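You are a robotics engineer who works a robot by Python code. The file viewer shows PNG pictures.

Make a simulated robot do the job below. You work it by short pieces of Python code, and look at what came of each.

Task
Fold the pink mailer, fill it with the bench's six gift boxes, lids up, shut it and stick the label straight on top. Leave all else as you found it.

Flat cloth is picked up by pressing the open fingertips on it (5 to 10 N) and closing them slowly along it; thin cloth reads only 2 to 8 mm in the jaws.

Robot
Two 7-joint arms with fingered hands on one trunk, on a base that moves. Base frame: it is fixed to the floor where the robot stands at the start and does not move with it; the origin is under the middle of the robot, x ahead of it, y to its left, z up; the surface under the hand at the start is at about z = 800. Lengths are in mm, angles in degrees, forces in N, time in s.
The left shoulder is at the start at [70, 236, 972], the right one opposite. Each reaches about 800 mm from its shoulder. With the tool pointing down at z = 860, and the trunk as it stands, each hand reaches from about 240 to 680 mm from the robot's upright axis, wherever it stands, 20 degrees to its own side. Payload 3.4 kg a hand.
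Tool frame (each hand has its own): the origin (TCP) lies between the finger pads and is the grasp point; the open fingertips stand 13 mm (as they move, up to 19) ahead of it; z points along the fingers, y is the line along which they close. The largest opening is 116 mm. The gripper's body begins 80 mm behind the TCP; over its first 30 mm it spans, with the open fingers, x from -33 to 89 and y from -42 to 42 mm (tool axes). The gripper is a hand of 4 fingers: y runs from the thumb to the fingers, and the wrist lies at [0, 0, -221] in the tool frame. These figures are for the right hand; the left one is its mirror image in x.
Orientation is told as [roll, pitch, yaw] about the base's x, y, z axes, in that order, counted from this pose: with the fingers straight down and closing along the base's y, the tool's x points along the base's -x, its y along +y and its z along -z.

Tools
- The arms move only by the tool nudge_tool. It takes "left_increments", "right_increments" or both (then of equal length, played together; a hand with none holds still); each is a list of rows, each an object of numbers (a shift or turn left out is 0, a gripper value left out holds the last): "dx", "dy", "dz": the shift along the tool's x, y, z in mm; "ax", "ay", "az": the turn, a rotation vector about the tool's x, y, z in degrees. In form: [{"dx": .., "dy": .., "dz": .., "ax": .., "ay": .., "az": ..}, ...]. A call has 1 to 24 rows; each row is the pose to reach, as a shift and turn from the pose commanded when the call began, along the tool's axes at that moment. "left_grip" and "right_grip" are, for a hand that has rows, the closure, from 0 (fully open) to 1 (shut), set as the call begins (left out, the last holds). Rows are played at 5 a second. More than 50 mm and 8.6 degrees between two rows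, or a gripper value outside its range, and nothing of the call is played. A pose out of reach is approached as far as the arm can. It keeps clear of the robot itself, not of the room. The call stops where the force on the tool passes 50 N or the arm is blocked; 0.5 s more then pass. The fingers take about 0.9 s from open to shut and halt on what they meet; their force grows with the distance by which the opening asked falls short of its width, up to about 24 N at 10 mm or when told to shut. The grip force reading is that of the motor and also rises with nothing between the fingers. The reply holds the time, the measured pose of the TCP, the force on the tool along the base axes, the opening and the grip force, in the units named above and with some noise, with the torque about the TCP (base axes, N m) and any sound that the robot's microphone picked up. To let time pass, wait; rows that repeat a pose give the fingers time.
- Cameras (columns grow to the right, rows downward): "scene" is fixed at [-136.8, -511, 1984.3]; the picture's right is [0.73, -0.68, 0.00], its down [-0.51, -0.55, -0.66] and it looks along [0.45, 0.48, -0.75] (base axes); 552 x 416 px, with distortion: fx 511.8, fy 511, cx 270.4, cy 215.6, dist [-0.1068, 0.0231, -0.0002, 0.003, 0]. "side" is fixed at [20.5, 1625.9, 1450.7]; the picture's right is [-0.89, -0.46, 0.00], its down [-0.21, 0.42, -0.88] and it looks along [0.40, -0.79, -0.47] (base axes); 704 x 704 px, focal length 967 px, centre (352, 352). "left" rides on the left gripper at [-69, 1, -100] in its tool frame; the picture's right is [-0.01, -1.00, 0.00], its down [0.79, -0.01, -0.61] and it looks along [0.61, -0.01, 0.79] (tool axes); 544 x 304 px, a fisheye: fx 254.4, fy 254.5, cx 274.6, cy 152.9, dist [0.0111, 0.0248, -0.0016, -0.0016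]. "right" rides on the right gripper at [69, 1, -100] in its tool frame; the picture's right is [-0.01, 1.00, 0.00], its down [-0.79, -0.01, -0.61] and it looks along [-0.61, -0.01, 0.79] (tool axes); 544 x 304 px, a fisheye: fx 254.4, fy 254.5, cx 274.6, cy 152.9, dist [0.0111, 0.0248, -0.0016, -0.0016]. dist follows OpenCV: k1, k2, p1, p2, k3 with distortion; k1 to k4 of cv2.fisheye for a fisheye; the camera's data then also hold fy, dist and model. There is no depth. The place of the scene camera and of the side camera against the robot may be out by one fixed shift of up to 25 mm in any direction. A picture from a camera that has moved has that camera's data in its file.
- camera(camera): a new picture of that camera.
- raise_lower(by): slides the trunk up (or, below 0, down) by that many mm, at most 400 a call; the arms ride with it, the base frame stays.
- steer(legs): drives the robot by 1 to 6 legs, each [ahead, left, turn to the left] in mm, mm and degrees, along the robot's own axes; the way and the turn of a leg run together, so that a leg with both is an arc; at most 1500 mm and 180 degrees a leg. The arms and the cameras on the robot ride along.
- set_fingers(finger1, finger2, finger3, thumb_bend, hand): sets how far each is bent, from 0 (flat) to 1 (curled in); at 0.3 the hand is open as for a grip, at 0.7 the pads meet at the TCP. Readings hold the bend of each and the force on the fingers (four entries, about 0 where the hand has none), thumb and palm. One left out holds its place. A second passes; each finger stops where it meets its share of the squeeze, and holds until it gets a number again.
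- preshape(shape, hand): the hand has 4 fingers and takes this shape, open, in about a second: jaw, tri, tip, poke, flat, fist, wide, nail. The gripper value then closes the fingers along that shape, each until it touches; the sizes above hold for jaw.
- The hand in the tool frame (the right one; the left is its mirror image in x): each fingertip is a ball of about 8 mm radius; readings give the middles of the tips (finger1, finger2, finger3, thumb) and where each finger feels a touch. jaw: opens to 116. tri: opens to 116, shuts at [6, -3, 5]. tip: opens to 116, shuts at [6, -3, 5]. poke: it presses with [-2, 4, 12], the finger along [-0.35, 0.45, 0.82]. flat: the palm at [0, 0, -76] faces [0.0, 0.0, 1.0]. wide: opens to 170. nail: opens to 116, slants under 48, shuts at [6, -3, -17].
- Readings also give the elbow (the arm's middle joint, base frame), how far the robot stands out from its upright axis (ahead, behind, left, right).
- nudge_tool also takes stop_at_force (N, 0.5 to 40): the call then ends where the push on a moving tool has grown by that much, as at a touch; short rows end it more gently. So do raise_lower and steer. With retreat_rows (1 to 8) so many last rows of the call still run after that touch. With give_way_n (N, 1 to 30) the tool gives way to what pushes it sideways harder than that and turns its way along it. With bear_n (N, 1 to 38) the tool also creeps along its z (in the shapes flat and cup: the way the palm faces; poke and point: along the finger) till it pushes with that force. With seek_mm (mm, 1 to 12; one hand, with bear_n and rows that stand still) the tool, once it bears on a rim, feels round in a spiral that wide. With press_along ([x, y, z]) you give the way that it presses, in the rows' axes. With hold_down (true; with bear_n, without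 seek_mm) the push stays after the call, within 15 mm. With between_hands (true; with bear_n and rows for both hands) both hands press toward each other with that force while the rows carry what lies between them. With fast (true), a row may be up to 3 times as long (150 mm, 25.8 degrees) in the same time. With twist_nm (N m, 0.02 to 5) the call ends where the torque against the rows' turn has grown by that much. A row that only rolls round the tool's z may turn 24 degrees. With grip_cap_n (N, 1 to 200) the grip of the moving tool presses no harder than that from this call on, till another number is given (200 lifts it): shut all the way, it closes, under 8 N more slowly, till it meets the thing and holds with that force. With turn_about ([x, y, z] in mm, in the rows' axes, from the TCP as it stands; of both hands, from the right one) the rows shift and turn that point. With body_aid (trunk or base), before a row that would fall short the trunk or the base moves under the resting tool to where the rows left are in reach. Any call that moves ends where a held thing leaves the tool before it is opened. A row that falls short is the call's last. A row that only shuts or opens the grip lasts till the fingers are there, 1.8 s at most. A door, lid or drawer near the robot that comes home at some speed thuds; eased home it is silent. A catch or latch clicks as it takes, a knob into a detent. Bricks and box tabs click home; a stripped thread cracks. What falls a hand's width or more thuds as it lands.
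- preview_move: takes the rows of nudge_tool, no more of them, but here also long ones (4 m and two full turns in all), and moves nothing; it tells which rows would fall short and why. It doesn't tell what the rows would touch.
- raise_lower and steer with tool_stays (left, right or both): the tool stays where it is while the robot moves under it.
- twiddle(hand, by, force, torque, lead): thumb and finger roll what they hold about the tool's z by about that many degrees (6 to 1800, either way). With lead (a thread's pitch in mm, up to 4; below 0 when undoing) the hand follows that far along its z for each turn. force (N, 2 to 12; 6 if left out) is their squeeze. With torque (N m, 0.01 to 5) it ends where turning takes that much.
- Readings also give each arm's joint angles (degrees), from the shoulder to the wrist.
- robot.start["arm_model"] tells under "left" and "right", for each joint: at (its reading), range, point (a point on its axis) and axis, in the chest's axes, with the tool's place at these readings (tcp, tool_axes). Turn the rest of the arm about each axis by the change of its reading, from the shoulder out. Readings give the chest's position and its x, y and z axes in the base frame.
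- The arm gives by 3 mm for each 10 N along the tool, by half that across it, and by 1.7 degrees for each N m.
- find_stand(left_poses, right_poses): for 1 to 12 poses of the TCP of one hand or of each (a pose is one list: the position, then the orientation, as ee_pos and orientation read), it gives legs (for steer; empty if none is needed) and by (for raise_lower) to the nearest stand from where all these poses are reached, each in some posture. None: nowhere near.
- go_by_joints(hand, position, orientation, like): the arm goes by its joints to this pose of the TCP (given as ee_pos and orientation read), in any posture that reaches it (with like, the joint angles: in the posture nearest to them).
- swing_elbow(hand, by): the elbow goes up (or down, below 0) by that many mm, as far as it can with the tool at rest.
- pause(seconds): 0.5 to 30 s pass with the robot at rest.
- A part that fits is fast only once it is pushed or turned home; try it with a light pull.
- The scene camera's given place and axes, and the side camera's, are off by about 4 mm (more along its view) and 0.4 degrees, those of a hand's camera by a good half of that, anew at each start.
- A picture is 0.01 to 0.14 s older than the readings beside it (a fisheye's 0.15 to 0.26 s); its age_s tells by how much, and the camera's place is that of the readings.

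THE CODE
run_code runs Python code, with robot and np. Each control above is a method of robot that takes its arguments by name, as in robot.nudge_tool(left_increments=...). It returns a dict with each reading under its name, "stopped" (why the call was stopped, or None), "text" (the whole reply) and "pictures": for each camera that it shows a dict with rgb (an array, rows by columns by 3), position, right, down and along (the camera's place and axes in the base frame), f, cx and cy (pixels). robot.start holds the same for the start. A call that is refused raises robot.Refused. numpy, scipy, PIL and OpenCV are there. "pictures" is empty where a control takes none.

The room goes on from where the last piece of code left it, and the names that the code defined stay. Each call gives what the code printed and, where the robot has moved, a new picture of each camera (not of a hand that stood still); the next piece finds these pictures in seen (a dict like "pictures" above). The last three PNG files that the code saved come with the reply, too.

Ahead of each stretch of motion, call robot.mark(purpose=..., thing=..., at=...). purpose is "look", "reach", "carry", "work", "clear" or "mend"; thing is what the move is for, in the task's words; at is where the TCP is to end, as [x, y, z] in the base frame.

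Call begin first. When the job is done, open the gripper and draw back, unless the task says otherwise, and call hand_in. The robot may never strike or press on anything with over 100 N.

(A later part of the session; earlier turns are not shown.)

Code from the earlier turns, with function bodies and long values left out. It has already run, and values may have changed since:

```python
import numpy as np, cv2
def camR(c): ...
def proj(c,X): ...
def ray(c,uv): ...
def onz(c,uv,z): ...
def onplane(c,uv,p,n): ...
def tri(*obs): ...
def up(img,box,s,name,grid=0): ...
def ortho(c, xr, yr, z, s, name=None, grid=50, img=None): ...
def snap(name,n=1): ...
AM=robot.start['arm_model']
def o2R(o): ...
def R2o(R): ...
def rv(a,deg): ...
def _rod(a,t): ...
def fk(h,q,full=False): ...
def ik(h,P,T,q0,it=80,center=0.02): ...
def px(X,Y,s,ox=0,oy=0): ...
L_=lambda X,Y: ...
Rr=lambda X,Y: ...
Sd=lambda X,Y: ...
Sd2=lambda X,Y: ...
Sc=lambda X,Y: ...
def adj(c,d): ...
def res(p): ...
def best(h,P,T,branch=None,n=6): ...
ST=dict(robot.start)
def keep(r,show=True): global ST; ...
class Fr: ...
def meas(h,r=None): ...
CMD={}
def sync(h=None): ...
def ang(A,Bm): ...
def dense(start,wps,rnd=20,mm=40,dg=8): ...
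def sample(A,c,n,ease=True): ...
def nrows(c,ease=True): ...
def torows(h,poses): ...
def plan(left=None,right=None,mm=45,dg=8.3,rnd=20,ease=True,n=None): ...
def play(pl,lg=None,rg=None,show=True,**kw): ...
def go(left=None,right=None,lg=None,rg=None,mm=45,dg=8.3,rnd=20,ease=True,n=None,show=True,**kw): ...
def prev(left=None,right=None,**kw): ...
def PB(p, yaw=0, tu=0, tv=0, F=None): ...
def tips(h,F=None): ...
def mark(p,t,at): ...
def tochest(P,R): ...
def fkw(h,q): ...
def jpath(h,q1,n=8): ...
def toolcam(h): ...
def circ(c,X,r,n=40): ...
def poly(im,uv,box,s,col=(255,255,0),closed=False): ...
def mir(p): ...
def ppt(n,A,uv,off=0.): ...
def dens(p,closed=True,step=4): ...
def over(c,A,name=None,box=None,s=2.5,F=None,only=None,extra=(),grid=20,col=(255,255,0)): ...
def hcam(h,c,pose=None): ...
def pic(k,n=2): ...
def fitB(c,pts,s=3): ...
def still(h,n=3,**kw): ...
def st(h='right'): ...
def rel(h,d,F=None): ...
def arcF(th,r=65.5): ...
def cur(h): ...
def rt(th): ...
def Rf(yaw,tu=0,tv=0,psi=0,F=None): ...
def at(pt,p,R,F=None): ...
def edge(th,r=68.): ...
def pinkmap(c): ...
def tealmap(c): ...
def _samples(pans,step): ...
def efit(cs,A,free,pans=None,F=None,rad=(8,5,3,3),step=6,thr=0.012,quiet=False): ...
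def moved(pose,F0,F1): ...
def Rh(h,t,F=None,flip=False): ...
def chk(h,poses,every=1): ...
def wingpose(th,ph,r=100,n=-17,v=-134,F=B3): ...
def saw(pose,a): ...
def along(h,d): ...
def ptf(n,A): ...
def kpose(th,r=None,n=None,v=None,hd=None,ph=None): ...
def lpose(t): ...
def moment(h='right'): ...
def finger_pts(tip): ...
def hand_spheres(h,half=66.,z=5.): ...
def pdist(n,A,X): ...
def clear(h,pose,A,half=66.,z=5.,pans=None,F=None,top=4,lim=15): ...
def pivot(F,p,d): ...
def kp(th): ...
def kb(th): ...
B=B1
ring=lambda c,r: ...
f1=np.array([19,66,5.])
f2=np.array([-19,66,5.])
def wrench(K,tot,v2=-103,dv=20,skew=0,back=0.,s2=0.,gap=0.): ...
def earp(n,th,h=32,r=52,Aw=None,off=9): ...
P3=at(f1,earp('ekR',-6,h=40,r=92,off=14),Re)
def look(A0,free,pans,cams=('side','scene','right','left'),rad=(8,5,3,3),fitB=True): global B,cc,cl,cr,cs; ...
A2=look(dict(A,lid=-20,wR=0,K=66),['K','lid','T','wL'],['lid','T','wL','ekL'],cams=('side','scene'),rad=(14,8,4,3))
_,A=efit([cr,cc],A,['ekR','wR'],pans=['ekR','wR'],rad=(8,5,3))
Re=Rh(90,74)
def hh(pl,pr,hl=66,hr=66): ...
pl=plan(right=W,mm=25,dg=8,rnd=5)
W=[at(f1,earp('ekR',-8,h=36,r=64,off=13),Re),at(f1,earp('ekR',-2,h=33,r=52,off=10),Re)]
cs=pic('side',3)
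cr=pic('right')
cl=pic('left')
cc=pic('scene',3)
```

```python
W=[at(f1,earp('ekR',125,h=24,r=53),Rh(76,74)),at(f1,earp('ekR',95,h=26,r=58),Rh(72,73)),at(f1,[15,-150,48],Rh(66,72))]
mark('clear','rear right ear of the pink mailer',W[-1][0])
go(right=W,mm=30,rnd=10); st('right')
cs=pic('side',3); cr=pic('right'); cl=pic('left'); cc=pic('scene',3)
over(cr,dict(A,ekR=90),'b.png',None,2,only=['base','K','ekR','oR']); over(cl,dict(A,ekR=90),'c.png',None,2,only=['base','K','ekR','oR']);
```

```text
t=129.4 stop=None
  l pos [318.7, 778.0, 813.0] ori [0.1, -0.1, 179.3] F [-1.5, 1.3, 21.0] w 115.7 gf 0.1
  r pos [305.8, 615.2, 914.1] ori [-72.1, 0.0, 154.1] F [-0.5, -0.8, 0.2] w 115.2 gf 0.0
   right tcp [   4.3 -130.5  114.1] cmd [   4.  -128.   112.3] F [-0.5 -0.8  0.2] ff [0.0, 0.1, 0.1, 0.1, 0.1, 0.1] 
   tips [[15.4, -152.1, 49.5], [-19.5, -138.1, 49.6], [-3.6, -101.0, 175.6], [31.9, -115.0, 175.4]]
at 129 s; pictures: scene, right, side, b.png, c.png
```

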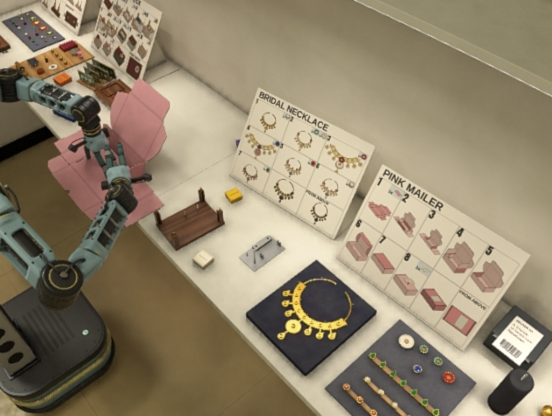

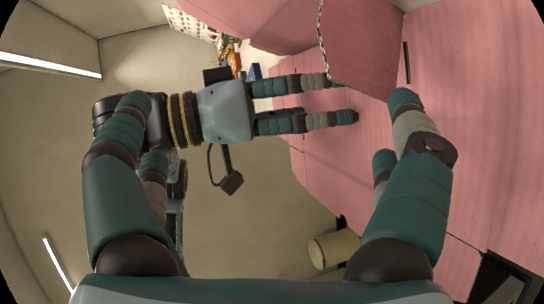

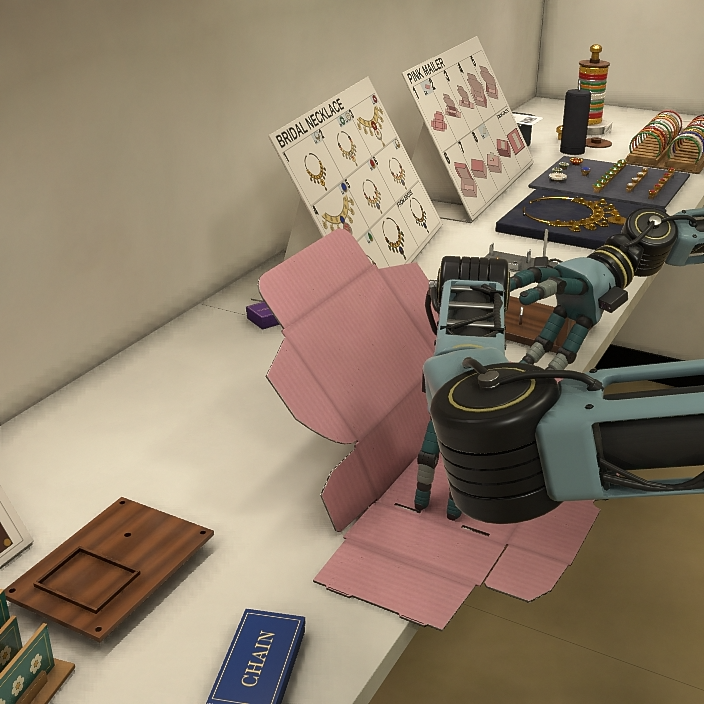

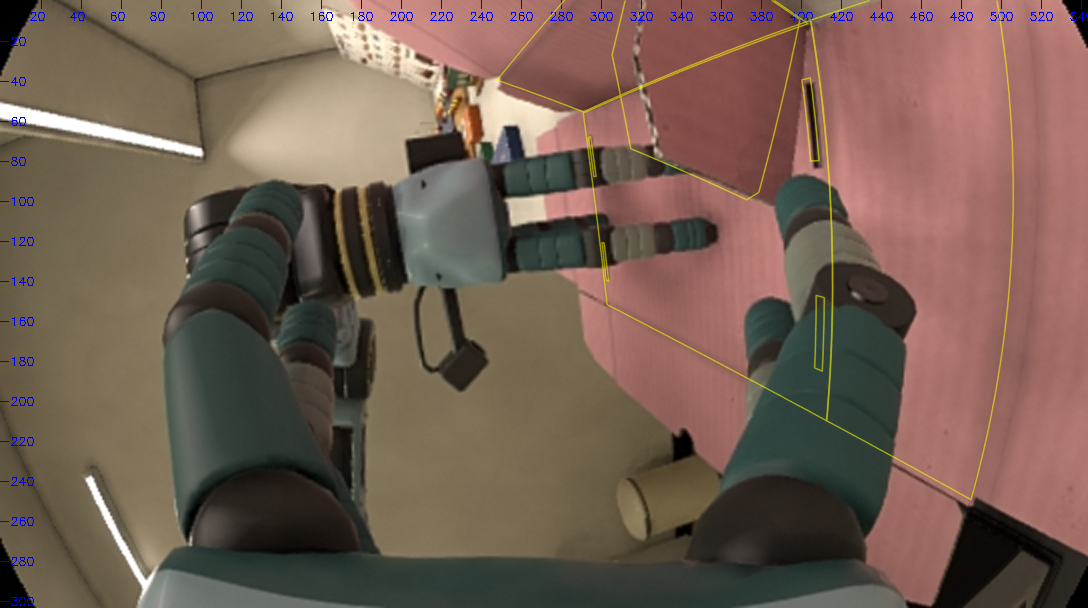

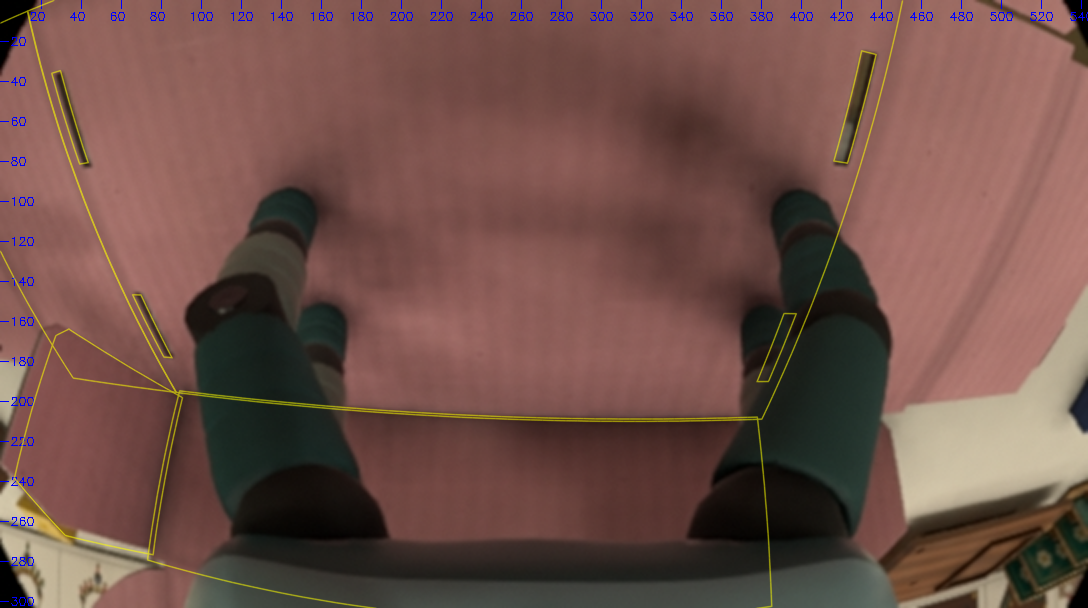

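```python
sync('right'); cr=pic('right')
_,A=efit([cr,cl],dict(A,ekR=85),['ekR'],pans=['ekR'],rad=(6,4,3))
_,A=efit([cs,cc],A,['K','lid','T','wL'],pans=['lid','T','wL','ekL'],rad=(5,3))
print(A)
def Fpt(th,r,v,off=9): return ppt('F',dict(F=th),(-74.5-r,v),-off)
def Fpose(th,r,v,tilt,hd=0,off=9): return at((f1+f2)/2,Fpt(th,r,v,off),Rh(hd,tilt))
for th,r,t in [(0,48,72),(20,48,72),(45,50,72),(70,52,72),(90,54,72),(110,55,68),(125,55,62),(137,55,58)]:
    p=Fpose(th,r,-55,t,20 if th>60 else 0); print(th,B.l(p[0]+p[1]@f1).round(),B.l(p[0]+p[1]@f2).round(),clear('right',p,dict(A,F=th),top=3,lim=14),hh(cur('left'),p), 'wrist',B.l(p[0]-221*p[1][:,2]).round())
print(clear('left',cur('left'),dict(A,F=137),pans=['F'],lim=50))
```

```text
fit {'ekR': 82.7} n [13, 11] med 1.63
fit {'K': 63.4, 'lid': -12.6, 'T': 1.0, 'wL': 1.8} n [115, 109] med 0.59
{'K': np.float64(63.42221927728081), 'lid': np.float64(-12.638270912015711), 'wR': np.float64(15.575967015815326), 'wL': np.float64(1.7726949432699324), 'T': np.float64(0.950733510047984), 'ekL': -6, 'ekR': np.float64(82.71095317452325)}
0 [-123.  -74.   -8.] [-123.  -36.   -8.] [(-7.1, 'F', 'f1_3')] (42.5, 'cam', 'f3_0') wrist [-317.  -55.  125.]
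20 [-123.  -74.    9.] [-123.  -36.    9.] [(-0.2, 'F', 'f1_3')] (44.7, 'cam', 'f3_0') wrist [-317.  -55.  142.]
45 [-116.  -74.   30.] [-116.  -36.   30.] [(-0.0, 'F', 'f1_0')] (51.0, 'cam', 'f3_0') wrist [-311.  -55.  163.]
70 [-94. -73.  47.] [-107.  -37.   47.] [(-6.1, 'F', 'f1_0')] (50.2, 'cam', 'f3_0') wrist [-284. -122.  179.]
90 [-77. -73.  55.] [-90. -37.  55.] [(-6.5, 'F', 'f1_0')] (38.1, 'ring', 'f3_0') wrist [-266. -122.  188.]
110 [-58. -73.  56.] [-71. -37.  56.] [(-6.1, 'F', 'f1_0')] (18.0, 'ring', 'f3_0') wrist [-238. -118.  202.]
125 [-44. -73.  51.] [-57. -37.  51.] [(-5.3, 'F', 'f1_0')] (4.7, 'ring', 'f3_0') wrist [-209. -113.  216.]
137 [-34. -73.  45.] [-47. -37.  45.] [(-4.4, 'F', 'f1_0')] (2.7, 'ring', 'f3_0') wrist [-188. -109.  221.]
[(-0.2, 'bench', 'f3_0'), (3.2, 'F', 'th_6')]
at 129 s; pictures: none, as the robot has not moved
```

```python
A={k:float(v) for k,v in A.items()}
def Fpose(th,r,v,tilt,hd=0,off=9): return at(f1,Fpt(th,r,v,off),Rh(hd,tilt))
Wa=[at(f1,[-120,-150,40],Rh(48,72)),at(f1,[-172,-118,18],Rh(36,72)),at(f1,[-168,-112,-22],Rh(32,72)),Fpose(0,46,-86,72,28,off=23)]
Wf=[Fpose(th,r,-84,t,hd) for th,r,t,hd in [(5,46,72,26),(25,47,72,22),(45,49,72,18),(70,52,72,12),(90,54,72,8),(110,55,70,4),(125,55,68,2)]]
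pa=plan(right=Wa,mm=40,rnd=14)['right']
print([(i,clear('right',p,A,top=1,lim=10)) for i,p in enumerate(pa)])
for th,p in zip([5,25,45,70,90,110,125],Wf): print(th,clear('right',p,dict(A,F=th),top=3,lim=14),hh(cur('left'),p))
pl=plan(right=Wa+Wf,mm=40,rnd=10); chk('right',pl['right'],3); prev(right=Wa+Wf,mm=40,rnd=10);
```

```text
[(0, []), (1, []), (2, []), (3, []), (4, []), (5, []), (6, []), (7, [(8.9, 'F', 'f1_3')]), (8, [(3.5, 'F', 'f1_5')])]
5 [(-7.0, 'F', 'f1_4'), (8.0, 'efR', 'f1_5')] (46.7, 'cam', 'f3_0')
25 [(0.0, 'F', 'f1_0'), (13.5, 'efR', 'f1_4')] (49.0, 'cam', 'f3_0')
45 [(0.0, 'F', 'f1_0')] (53.2, 'cam', 'f3_0')
70 [(-0.0, 'F', 'f1_0')] (60.6, 'ring', 'f3_0')
90 [(0.0, 'F', 'f1_0')] (48.7, 'wrist', 'f3_0')
110 [(0.0, 'F', 'f1_0')] (37.2, 'ring', 'f3_0')
125 [(-0.0, 'F', 'f1_0')] (27.2, 'f1_7', 'f2_0')
0 [ -4  74 -19 127 -56  23 -65] err 0.0 marg 17 elbow [-349. -501.  233.] wrist [-112. -318.  181.]
2 [-65  66  43 143 -67   5 -62] err 153.3 marg 1 elbow [-445. -501.  263.] wrist [-186. -346.  218.]
3 [ -65   38   14  143 -110   22  -46] err 126.7 marg 1 elbow [-553. -417.  206.] wrist [-282. -313.  113.]
4 [ -65   22   -3  143 -127   20  -52] err 109.5 marg 1 elbow [-591. -347.  187.] wrist [-320. -248.   89.]
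5 [ -65   16  -12  143 -132   14  -58] err 45.2 marg 1 elbow [-602. -315.  184.] wrist [-334. -205.   89.]
6 [ -65    1  -16  143 -137   21  -62] err 27.0 marg 1 elbow [-610. -244.  179.] wrist [-325. -175.   98.]
7 [ -64  -11  -22  143 -148   25  -61] err 33.9 marg 1 elbow [-604. -185.  180.] wrist [-310. -145.  113.]
8 [ -65  -20  -33  143 -163   22  -57] err 45.7 marg 1 elbow [-595. -139.  193.] wrist [-297. -104.  143.]
9 [ -65  -22  -42  143 -163   19  -64] err 89.5 marg 1 elbow [-591. -125.  198.] wrist [-292.  -76.  171.]
10 [ -65  -22  -46  143 -163   19  -67] err 131.6 marg 1 elbow [-592. -124.  199.] wrist [-293.  -65.  183.]
11 [ -65  -22  -47  143 -163   21  -67] err 156.0 marg 1 elbow [-592. -123.  200.] wrist [-293.  -63.  186.]
12 rows; right hand would fall short: row 3, 4, 5, 6, 7, 8, 9, 10, 11, 12 (row 3: joint 4 at its end (1 is at the shoulder); short by 19.0 mm and 3.0 degrees; another posture of the arm reaches the last pose; with body_aid the robot looks for a place from which the rows are in reach)
right fingertips at the last pose, as now bent (base frame): [[254.0, 667.0, 851.0], [253.0, 705.0, 851.0], [304.0, 705.0, 973.0], [304.0, 667.0, 973.0]]
at 129 s; pictures: scene, side
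```

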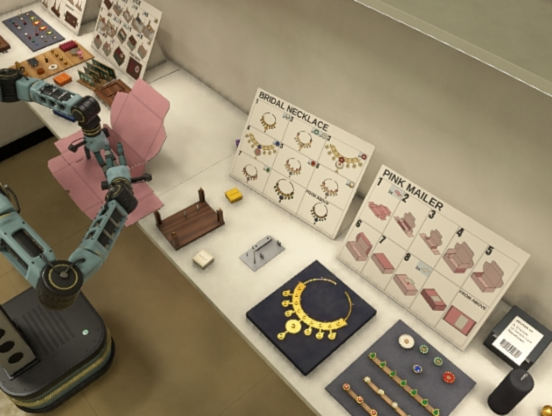

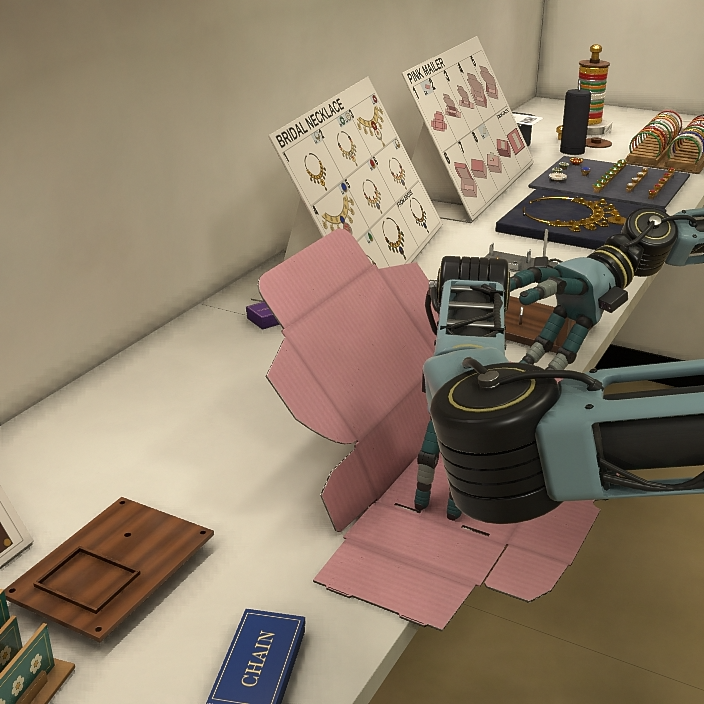

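```python
def chk2(h,poses,dz=0,dx=0,dy=0,every=3,q=None,pre=True,show=True):
    q=np.array(ST[h+'_joint angles'] if q is None else q,float); d=np.array([dx,dy,dz],float)
    if pre:
        P,R=CMD[h]
        for s in np.linspace(0,1,6)[1:]: q,e,m=ik(h,*tochest(P-d*s,R),q,it=25,center=.01)
    worst=(0,999)
    for i,(P,R) in enumerate(poses):
        q,e,m=ik(h,*tochest(P-d,R),q,it=25,center=.01); worst=(max(worst[0],round(e,1)),min(worst[1],round(m)))
        if show and (i%every==0 or i==len(poses)-1):
            pts=fkw(h,q)[2]+d; print(i,q.round().astype(int),'err',round(e,1),'marg',round(m),'elbow',B.l(pts[3]).round(),'wrist',B.l(pts[5]).round())
    return worst,q
print(AM['right']['range'])
pl=plan(right=Wa+Wf,mm=25,rnd=10)
for dz,dx in [(100,0),(160,0),(60,-100),(0,-140),(100,-80)]:
    print('dz',dz,'dx',dx); chk2('right',pl['right'],dz,dx,every=4); print('  left',end=' '); chk2('left',[CMD['left']],dz,dx)
```

```text
[[-66.0, 170.0], [-23.0, 147.0], [-147.0, 147.0], [2.0, 144.0], [-164.0, 164.0], [-115.0, 115.0], [-172.0, 172.0]]
dz 100 dx 0
0 [ -4  57 -26 111 -58  30 -82] err 0.0 marg 33 elbow [-356. -464.  261.] wrist [-100. -320.  181.]
4 [-44  58 -10 133 -58   6 -94] err 0.0 marg 11 elbow [-454. -472.  293.] wrist [-241. -288.  174.]
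8 [ -61   17  -14  130  -74   10 -114] err 0.0 marg 5 elbow [-590. -317.  267.] wrist [-342. -207.  127.]
12 [ -31   36  -45  129  -69  -34 -104] err 0.0 marg 15 elbow [-475. -387.  210.] wrist [-308. -141.  143.]
16 [ -10   26  -55  128  -54  -65 -114] err 0.0 marg 16 elbow [-400. -338.  165.] wrist [-248.  -76.  196.]
17 [  -6   25  -55  126  -51  -67 -114] err 0.0 marg 18 elbow [-385. -335.  163.] wrist [-236.  -72.  197.]
  left 0 [ 64  17 -91  79  67 -77 -24] err 0.0 marg 38 elbow [-141.  286.  306.] wrist [ 10.  33. 228.]
dz 160 dx 0
0 [ -5  48 -26 100 -58  35 -93] err 0.0 marg 44 elbow [-362. -435.  286.] wrist [-100. -320.  181.]
4 [ -39   44  -14  120  -58   16 -104] err 0.0 marg 24 elbow [-476. -430.  308.] wrist [-241. -288.  174.]
8 [ -55    7  -10  115  -64   21 -128] err 0.0 marg 11 elbow [-582. -274.  303.] wrist [-342. -207.  127.]
12 [ -50   -3  -17  115  -72    7 -126] err 0.0 marg 16 elbow [-565. -224.  284.] wrist [-308. -141.  143.]
16 [ -26   11  -40  116  -67  -42 -114] err 0.0 marg 28 elbow [-473. -279.  227.] wrist [-248.  -76.  196.]
17 [ -20   14  -43  115  -63  -49 -112] err 0.0 marg 29 elbow [-446. -291.  220.] wrist [-236.  -72.  197.]
  left 0 [ 56  13 -90  69  61 -72 -29] err 0.0 marg 36 elbow [-156.  266.  333.] wrist [ 10.  33. 228.]
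dz 60 dx -100
0 [ 21  49 -35  95 -64  40 -71] err 0.0 marg 49 elbow [-379. -439.  210.] wrist [-100. -320.  181.]
4 [ 23  75 -63 126 -69  -5 -56] err 0.0 marg 18 elbow [-421. -502.  297.] wrist [-242. -288.  174.]
8 [ 19  64 -81 132 -54 -41 -83] err 0.0 marg 12 elbow [-420. -477.  244.] wrist [-342. -207.  127.]
12 [ 20  48 -75 127 -40 -54 -97] err 0.0 marg 17 elbow [-394. -429.  193.] wrist [-308. -141.  143.]
16 [  27   31  -67  120  -28  -76 -107] err 0.0 marg 24 elbow [-350. -362.  166.] wrist [-248.  -76.  196.]
17 [  28   30  -66  118  -26  -76 -107] err 0.0 marg 26 elbow [-343. -355.  166.] wrist [-236.  -71.  197.]
  left 0 [ 71   3 -86  47  74 -79 -45] err 0.0 marg 26 elbow [-223.  218.  294.] wrist [ 10.  33. 228.]
dz 0 dx -140
0 [ 34  48 -37  92 -67  44 -62] err 0.0 marg 52 elbow [-382. -435.  170.] wrist [-100. -320.  181.]
4 [  18   71  -43  126 -112   11   -7] err 0.0 marg 18 elbow [-457. -498.  225.] wrist [-242. -288.  174.]
8 [ -31   10  -11  138 -150   37  -28] err 0.0 marg 6 elbow [-631. -290.   76.] wrist [-342. -207.  127.]
12 [ -28  -22  -14  131 -163   43  -42] err 15.2 marg 1 elbow [-610. -139.   87.] wrist [-310. -144.  140.]
16 [ -10  -22  -23  132 -163   58   -2] err 196.2 marg 1 elbow [-535. -134.   72.] wrist [-279. -110.  234.]
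17 [   8    5  -34  130 -163   72   31] err 204.0 marg 1 elbow [-452. -254.   54.] wrist [-272.  -96.  243.]
  left 0 [ 78  -7 -83  27  78 -83 -56] err 0.0 marg 16 elbow [-259.  170.  271.] wrist [ 10.  33. 228.]
dz 100 dx -80
0 [ 15  47 -33  94 -63  39 -78] err 0.0 marg 50 elbow [-378. -433.  236.] wrist [-100. -320.  181.]
4 [-10  63 -33 122 -67   4 -72] err 0.0 marg 22 elbow [-451. -482.  282.] wrist [-242. -288.  174.]
8 [ -6  57 -60 125 -66 -32 -83] err 0.0 marg 19 elbow [-456. -461.  251.] wrist [-342. -207.  127.]
12 [  3  44 -64 122 -51 -46 -98] err 0.0 marg 22 elbow [-427. -414.  207.] wrist [-308. -141.  143.]
16 [  14   28  -61  117  -38  -69 -108] err 0.0 marg 27 elbow [-380. -350.  179.] wrist [-248.  -76.  196.]
17 [  16   27  -61  115  -36  -70 -108] err 0.0 marg 29 elbow [-370. -345.  180.] wrist [-236.  -71.  197.]
  left 0 [ 66   4 -86  50  70 -76 -42] err 0.0 marg 27 elbow [-212.  224.  312.] wrist [ 10.  33. 228.]
at 129 s; pictures: none, as the robot has not moved
```

```python
Wa=[at(f1,[-110,-150,45],Rh(56,73)),at(f1,[-170,-112,20],Rh(48,74)),at(f1,[-168,-108,-24],Rh(46,74)),Fpose(0,46,-70,74,44,off=25)]
Wf=[Fpose(th,r,v,t,hd) for th,r,v,t,hd in [(5,46,-70,74,42),(25,47,-72,74,38),(45,49,-75,73,33),(70,52,-79,72,27),(90,54,-82,72,22),(110,55,-84,71,17),(125,55,-84,70,14)]]
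pl=plan(right=Wa+Wf,mm=25,rnd=10); chk2('right',pl['right'],110,every=3)
for th,p in zip([5,25,45,70,90,110,125],Wf): print(th,clear('right',p,dict(A,F=th),top=3,lim=14),hh(cur('left'),p))
mark('reach','front wall of the pink mailer',CMD['right'][0]+[0,0,110])
r=keep(robot.raise_lower(by=110,tool_stays='left')); print(r['text'][-600:]); sync('right'); st('left'); st('right')
```

```text
0 [ -4  55 -26 109 -58  32 -85] err 0.0 marg 35 elbow [-356. -459.  264.] wrist [ -97. -322.  181.]
3 [-30  59 -14 124 -53  19 -94] err 0.0 marg 20 elbow [-421. -474.  290.] wrist [-190. -310.  177.]
6 [ -50   47  -10  131  -58   13 -106] err 0.0 marg 13 elbow [-500. -440.  287.] wrist [-278. -275.  160.]
9 [ -53   26  -13  122  -63   19 -119] err 0.0 marg 13 elbow [-555. -359.  259.] wrist [-319. -239.  107.]
12 [ -36   34  -30  121  -73   -1 -101] err 0.0 marg 23 elbow [-489. -385.  225.] wrist [-280. -191.  115.]
15 [ -16   45  -54  133  -55  -42 -107] err 0.0 marg 11 elbow [-412. -419.  224.] wrist [-280. -147.  182.]
18 [  -3   37  -59  128  -47  -57 -109] err 0.0 marg 16 elbow [-368. -388.  199.] wrist [-239. -112.  191.]
5 [(-7.1, 'F', 'f1_5'), (7.8, 'efR', 'f1_7')] (47.6, 'cam', 'f3_0')
25 [(0.0, 'F', 'f1_0')] (49.4, 'cam', 'f3_0')
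45 [(0.0, 'F', 'f1_0')] (50.1, 'cam', 'f3_0')
70 [(0.0, 'F', 'f1_0')] (54.7, 'cam', 'f3_0')
90 [(0.0, 'F', 'f1_0')] (49.5, 'wrist', 'f3_0')
110 [(0.0, 'F', 'f1_0')] (36.0, 'ring', 'f3_0')
125 [(-0.0, 'F', 'f1_0')] (28.5, 'ring', 'f3_0')
t=131.6 stop=None
  l pos [318.9, 778.2, 813.0] ori [0.3, 0.1, 179.3] F [-1.6, 1.0, 22.1] w 114.5 gf 0.1
  r pos [306.6, 616.0, 1023.5] ori [-72.1, 0.0, 154.2] F [-0.8, 1.0, -0.1] w 115.2 gf 0.1
width: 115.2
right_finger_force: 0.1
right_shape: jaw
right_bend: [0.3, 0.3, 0.3, 0.3]
right_finger forces: [0.0, 0.1, 0.0, 0.0, 0.1, 0.0]
right_fingertips: [[18.8, 66.2, 5.3], [-18.8, 66.5, 4.1], [-19.1, -65.9, 3.8], [19.0, -66.1, 5.2]]
right_joint angles: [4.4, 68.0, -22.8, 120.8, -57.8, 31.5, -65.4]
right_elbow: [-48.4, 270.2, 1120.7]
trunk travel left (down, up): [-740.0, 200.0]
robot x, y, heading: [-141.3, 759.0, -1.3]
stands out: [504.0, 263.0, 350.0, 562.0]
chest position: [-139.9, 758.2, 1233.5]
chest axes: [[0.9998, -0.0215, 0.0005], [0.0215, 0.9998, 0.0007], [-0.0005, -0.0006, 1.0]]
   left tcp [11.1 32.9 13. ] cmd [ 9.9 33.1  6.7] F [-1.6  0.9 22.1] ff [5.7, 5.6, 6.7, 0.0, 4.4, 0.1] 
   tips [[-6.2, -33.7, 7.9], [32.2, -32.9, 8.3], [28.3, 98.6, 8.5], [-8.9, 98.3, 8.4]]
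   right tcp [   5.1 -129.7  223.5] cmd [   5.1 -129.7  223.5] F [-0.8  1.  -0.1] ff [0.0, 0.1, 0.0, 0.0, 0.1, 0.0] 
   tips [[16.2, -151.2, 158.9], [-18.8, -137.3, 159.0], [-2.9, -100.2, 285.0], [32.6, -114.1, 284.8]]
at 132 s; pictures: scene, right, side
```

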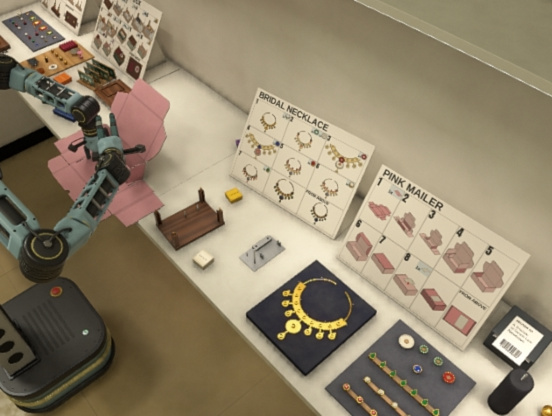

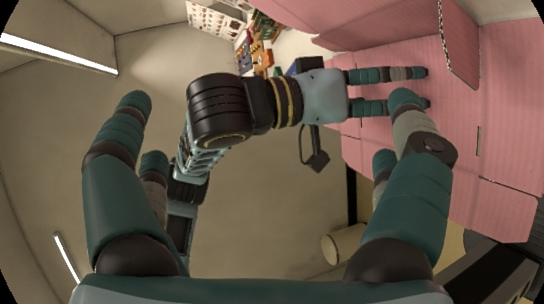

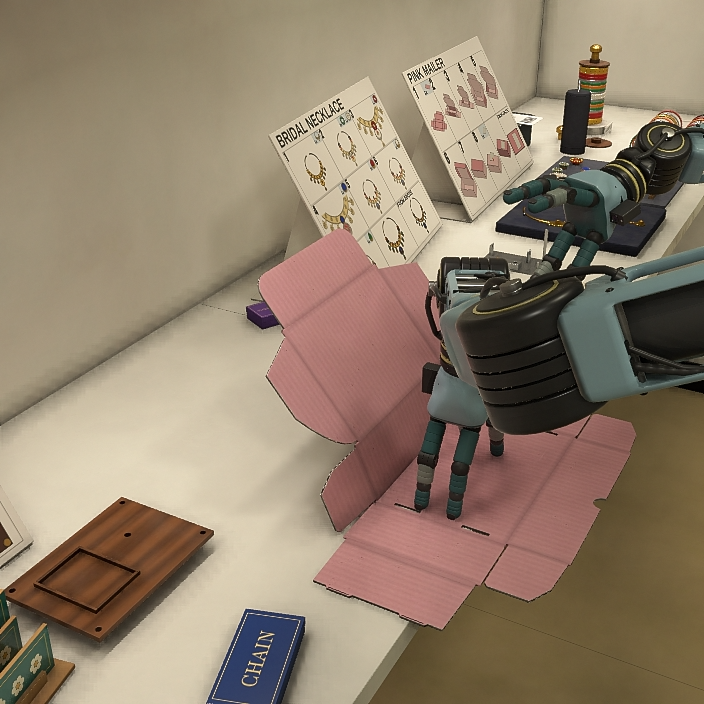

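```python
Wa=[at(f1,[-120,-140,60],Rh(56,73)),at(f1,[-170,-112,15],Rh(48,74)),at(f1,[-168,-108,-24],Rh(46,74)),Fpose(0,46,-70,74,44,off=25)]
pa=plan(right=Wa,mm=40,rnd=14)['right']
print([(i,clear('right',p,A,top=1,lim=10)) for i,p in enumerate(pa)])
prev(right=Wa+Wf,mm=30,rnd=10);
```

```text
[(0, []), (1, []), (2, []), (3, []), (4, []), (5, []), (6, []), (7, []), (8, [(9.8, 'F', 'f1_4')]), (9, [(2.4, 'F', 'f1_8')])]
17 rows; every row is in reach
right fingertips at the last pose, as now bent (base frame): [[252.0, 664.0, 852.0], [244.0, 701.0, 852.0], [289.0, 710.0, 976.0], [297.0, 673.0, 976.0]]
at 132 s; pictures: scene, side
```

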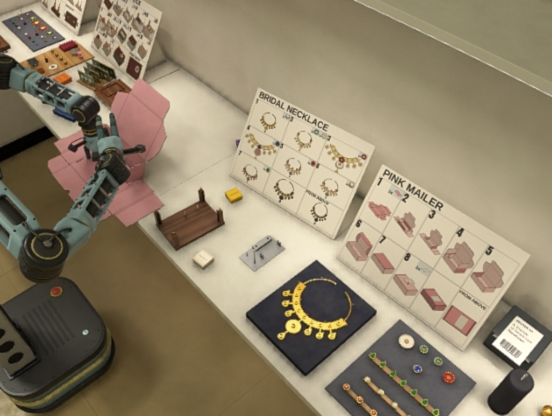

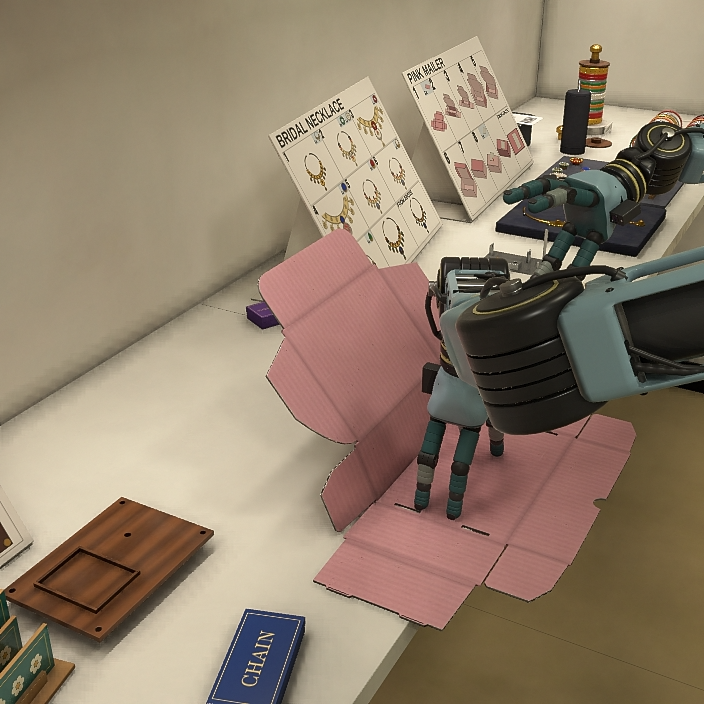

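```python
mark('reach','front wall of the pink mailer',Wa[-1][0])
go(right=Wa,mm=38,rnd=12); st('right')
```

```text
t=135.0 stop=None
  l pos [318.8, 777.8, 813.1] ori [0.0, 0.2, 179.2] F [0.1, 0.1, 20.6] w 115.6 gf 0.1
  r pos [177.7, 703.9, 840.7] ori [-73.8, 0.0, 131.4] F [-1.2, 0.6, -0.4] w 115.1 gf 0.0
   right tcp [-127.1  -46.9   40.7] cmd [-124.1  -47.    40.8] F [-1.2  0.6 -0.4] ff [1.4, 0.1, 0.0, 0.1, 0.1, 0.1] 
   tips [[-124.2, -70.3, -23.6], [-150.7, -43.3, -24.3], [-124.4, -17.8, 102.9], [-97.1, -44.4, 102.7]]
at 135 s; pictures: scene, right, side
```

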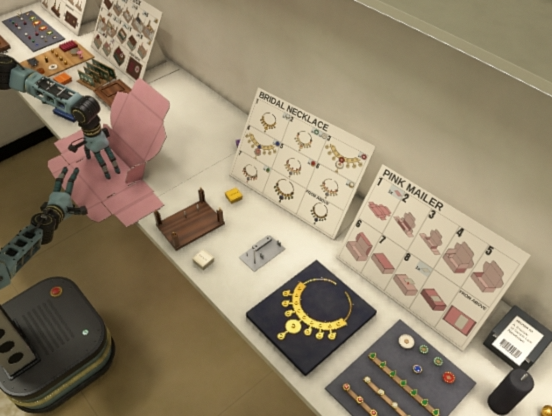

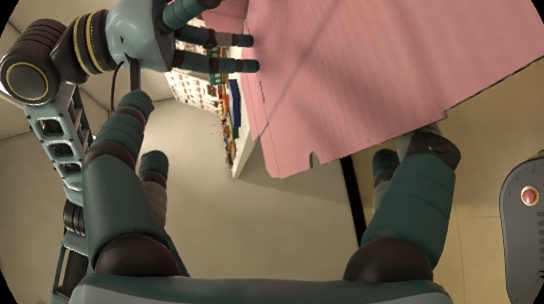

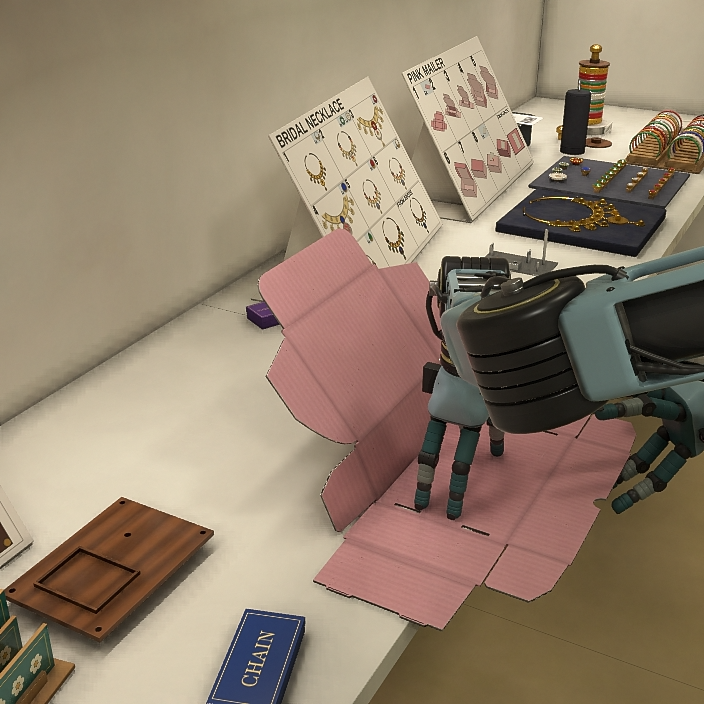

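```python
Wf=[Fpose(th,r,v,t,hd) for th,r,v,t,hd in [(3,45,-70,74,42),(25,46,-72,74,38),(45,48,-75,73,33),(70,51,-79,72,27),(90,53,-82,72,22),(108,54,-84,71,17),(122,54,-84,70,14)]]
mark('work','front wall of the pink mailer',Wf[-1][0])
go(right=Wf,mm=22,dg=6,rnd=6); st('right'); st('left')
cs=pic('side',3); cl=pic('left'); cr=pic('right')
_,A2=efit([cs,cl],dict(A,F=118),['F','efL','x','y','yaw'],pans=['base','F','efL','oL','iL'],rad=(8,5,3))
over(cs,A2,'a.png',(300,300,704,660),2.5);
```

```text
t=137.2 stop=None
  l pos [319.0, 778.0, 813.3] ori [0.1, 0.2, 179.9] F [4.0, -1.3, 20.0] w 114.5 gf 0.1
  r pos [262.1, 686.1, 916.1] ori [-69.4, -0.1, 101.5] F [-4.0, -0.2, -0.6] w 114.8 gf 0.1
   right tcp [-42.1 -61.4 116.1] cmd [-40.8 -61.2 115.3] F [-4.  -0.4 -0.6] ff [4.1, 0.0, 0.0, 0.1, 0.0, 0.0] 
   tips [[-53.0, -83.6, 55.5], [-65.6, -47.6, 52.4], [-20.6, -36.6, 176.5], [-10.3, -73.2, 176.1]]
   left tcp [11.2 32.7 13.3] cmd [ 9.9 33.1  6.7] F [ 4.  -1.1 20. ] ff [3.9, 4.8, 5.5, 0.0, 5.2, 0.1] 
   tips [[-5.1, -34.8, 9.6], [33.0, -32.9, 8.4], [27.7, 98.6, 9.1], [-10.2, 97.6, 9.5]]
fit {'F': 115.5, 'efL': -2.1, 'x': 308.6, 'y': 745.2, 'yaw': -1.0} n [140, 72] med 0.7
at 137 s; pictures: scene, right, side, a.png
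```

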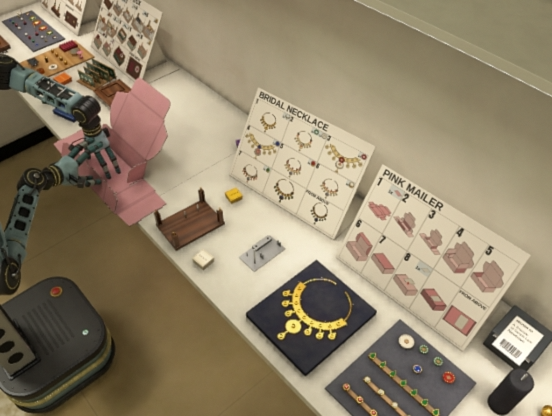

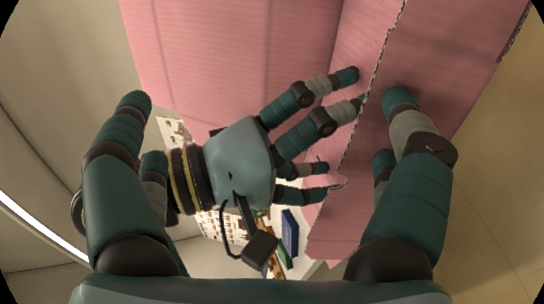

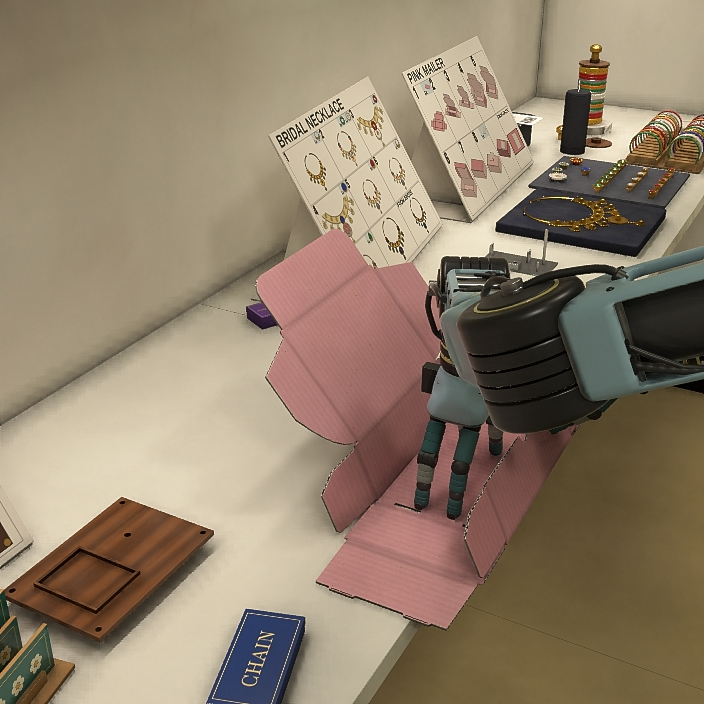

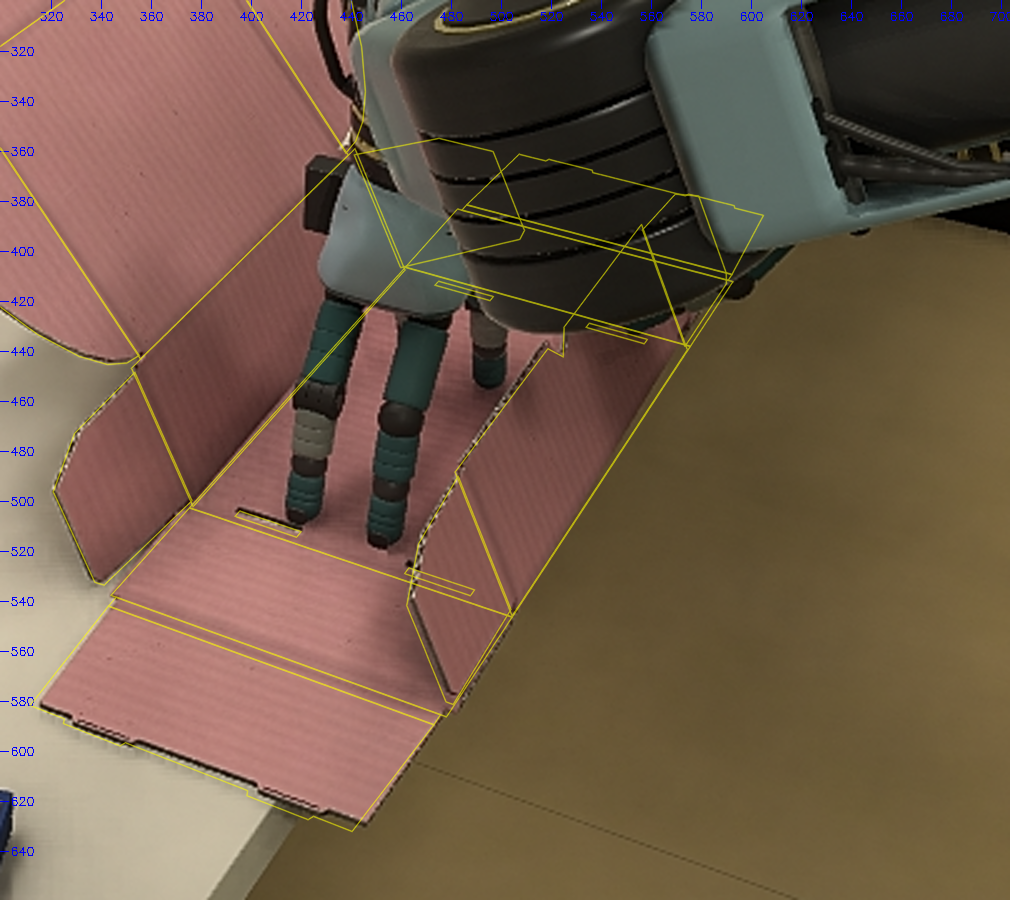

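```python
Wf=[Fpose(th,r,v,t,hd) for th,r,v,t,hd in [(134,55,-83,69,12),(146,55,-82,68,10),(155,55,-82,68,10)]]
print(hh(cur('left'),Wf[-1]),clear('right',Wf[-1],dict(A,F=150),lim=12))
mark('work','front wall of the pink mailer',Wf[-1][0])
go(right=Wf,mm=8,rnd=4,stop_at_force=8); st('right'); st('left')
cs=pic('side',3); cl=pic('left'); cr=pic('right')
B1,A2=efit([cs,cl],dict(A,F=140),['F','efL','x','y','yaw'],pans=['base','F','efL','oL','iL'],rad=(10,5,3))
over(cs,A2,'a.png',(300,300,704,660),2.5,F=B1);
```

```text
(14.7, 'f1_4', 'f2_0') [(-4.8, 'F', 'f1_0')]
t=139.2 stop=stopped in row 6 (right hand): the force on the tool changed by as much as was asked; the commanded pose now lies on the row's line, as far along as the tool got
  l pos [321.2, 777.4, 814.8] ori [0.1, 0.2, -180.0] F [0.6, -0.2, 5.2] w 115.2 gf 0.0
  r pos [285.1, 686.7, 908.0] ori [-66.9, 0.3, 97.3] F [-2.1, -0.3, 3.0] w 115.1 gf 0.0
  >> stopped in row 6 (right hand): the force on the tool changed by as much as was asked; the commanded pose now lies on the row's line, as far along as the tool got
   right tcp [-19.2 -59.9 108. ] cmd [-18.4 -59.7 107.4] F [-2.1 -0.4  3. ] ff [3.5, 0.0, 0.1, 0.0, 0.0, 0.1] 
   tips [[-35.8, -82.2, 47.0], [-44.2, -45.3, 45.1], [6.6, -35.9, 167.0], [14.2, -73.2, 166.9]]
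   left tcp [13.4 32.2 14.8] cmd [ 9.9 33.1  6.7] F [ 0.6 -0.2  5.2] ff [1.7, 1.1, 1.2, 0.0, 1.0, 0.1] 
   tips [[-3.5, -32.4, 10.5], [35.9, -31.9, 9.8], [30.2, 97.6, 9.4], [-7.7, 96.6, 9.5]]
fit {'F': 136.9, 'efL': -2.5, 'x': 310.1, 'y': 740.6, 'yaw': -0.5} n [124, 4] med 0.67
at 139 s; pictures: scene, right, side, a.png
```

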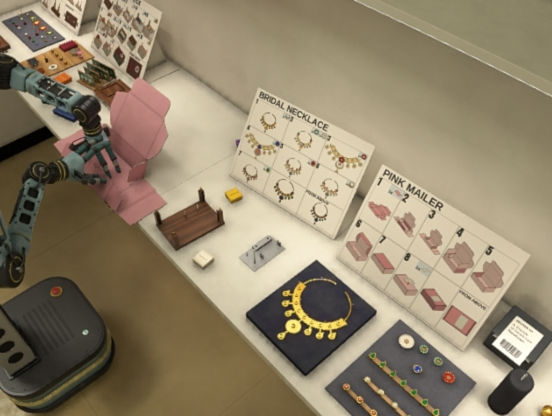

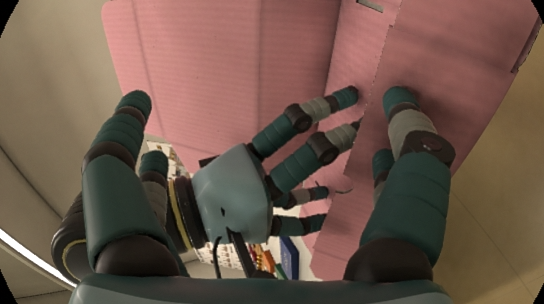

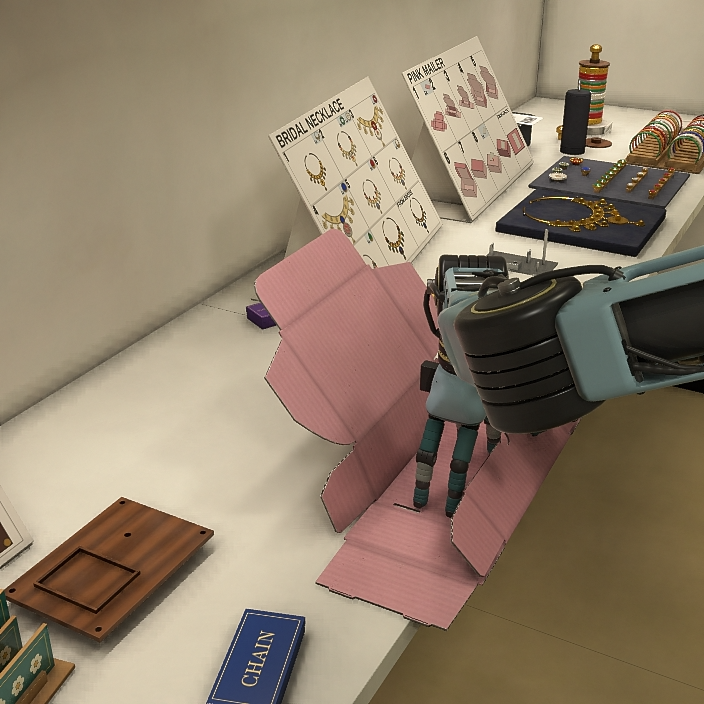

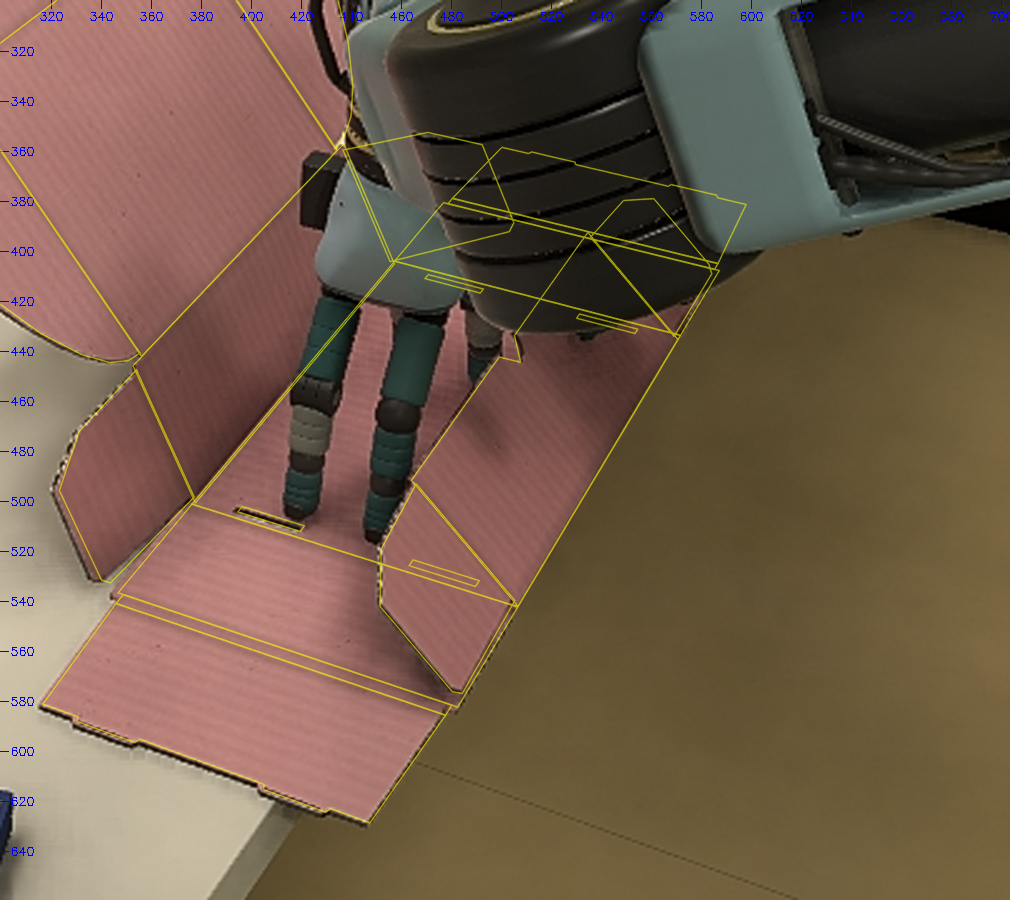

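```python
sync('left'); CMD['left']=(CMD['left'][0]-[0,0,1.5],CMD['left'][1]); L1=rel('left',[0,0,-4.6])
B=Fr(309,744,-1.0,800.) 
Wf=[Fpose(th,r,v,t,hd) for th,r,v,t,hd in [(115,54,-84,70,16),(88,53,-88,72,26),(62,50,-100,73,38)]]+[at(f2,[-125,-150,42],Rh(58,74)),at(f2,[-112,-192,32],Rh(74,74))]
pl=plan(right=Wf,mm=30,dg=7,rnd=10); n=len(pl['right'])
print([(i,clear('right',p,dict(A,F=68,efR=-4),top=1,lim=8)) for i,p in enumerate(pl['right'])][4:])
pl['left']=[(CMD['left'][0]+(L1[0]-CMD['left'][0])*min(1,(i+1)/2),L1[1]) for i in range(n)]
chk2('right',pl['right'],pre=False)
```

```text
[(4, [(3.8, 'F', 'f1_0')]), (5, [(-0.4, 'efR', 'f1_0')]), (6, [(-6.3, 'efR', 'f1_0')]), (7, [(-8.6, 'efR', 'f1_2')]), (8, [(0.6, 'efR', 'f1_0')]), (9, []), (10, [])]
0 [ -13   29  -47  127  -45  -50 -120] err 0.0 marg 17 elbow [-419. -345.  184.] wrist [-236. -101.  193.]
3 [-12  56 -53 134 -55 -34 -98] err 0.0 marg 10 elbow [-402. -445.  259.] wrist [-272. -181.  179.]
6 [  -4   79  -55  128 -118  -18  -21] err 0.0 marg 16 elbow [-371. -494.  353.] wrist [-234. -294.  169.]
9 [  62   81 -115  110 -163  -38   32] err 12.8 marg 1 elbow [-326. -497.  388.] wrist [-162. -379.  160.]
10 [  79   77 -133  106 -163  -43   31] err 5.7 marg 1 elbow [-307. -494.  396.] wrist [-149. -389.  158.]
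at 139 s; pictures: none, as the robot has not moved
```

```python
Wf=[Fpose(th,r,v,t,hd) for th,r,v,t,hd in [(115,54,-84,70,18),(88,53,-90,72,30),(60,50,-106,73,44)]]+[at(f1,[-120,-170,40],Rh(62,74)),at(f1,[-108,-208,38],Rh(76,74)),at(f1,[-76,-208,36],Rh(86,74))]
pl=plan(right=Wf,mm=30,dg=7,rnd=10); n=len(pl['right'])
print([(i,clear('right',p,dict(A,F=68,efR=-4),top=1,lim=8)) for i,p in enumerate(pl['right'])][4:])
chk2('right',pl['right'],pre=False,every=2); prev(right=Wf,mm=30,dg=7,rnd=10);
```

```text
[(4, [(-4.1, 'F', 'f1_0')]), (5, [(6.8, 'F', 'f1_0')]), (6, []), (7, []), (8, []), (9, []), (10, []), (11, []), (12, [])]
0 [ -13   29  -47  127  -44  -50 -121] err 0.0 marg 17 elbow [-417. -344.  183.] wrist [-233. -101.  193.]
2 [ -10   48  -53  133  -46  -41 -108] err 0.0 marg 11 elbow [-399. -418.  230.] wrist [-257. -151.  189.]
4 [-11  62 -53 134 -58 -26 -91] err 0.0 marg 10 elbow [-393. -461.  281.] wrist [-264. -205.  177.]
6 [ -11   75  -50  130 -108  -16  -36] err 0.0 marg 14 elbow [-382. -490.  339.] wrist [-251. -274.  168.]
8 [  15   86  -73  122 -157  -29   17] err 0.0 marg 7 elbow [-362. -502.  388.] wrist [-221. -348.  166.]
10 [  72   83 -125  108 -163  -46   37] err 45.0 marg 1 elbow [-331. -499.  397.] wrist [-163. -402.  162.]
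12 [  93   68 -146   98 -163  -55   33] err 32.7 marg 1 elbow [-265. -480.  414.] wrist [ -99. -402.  170.]
13 rows; every row is in reach
right fingertips at the last pose, as now bent (base frame): [[228.0, 539.0, 836.0], [190.0, 540.0, 834.0], [192.0, 577.0, 961.0], [230.0, 573.0, 961.0]]
at 139 s; pictures: scene, side
```

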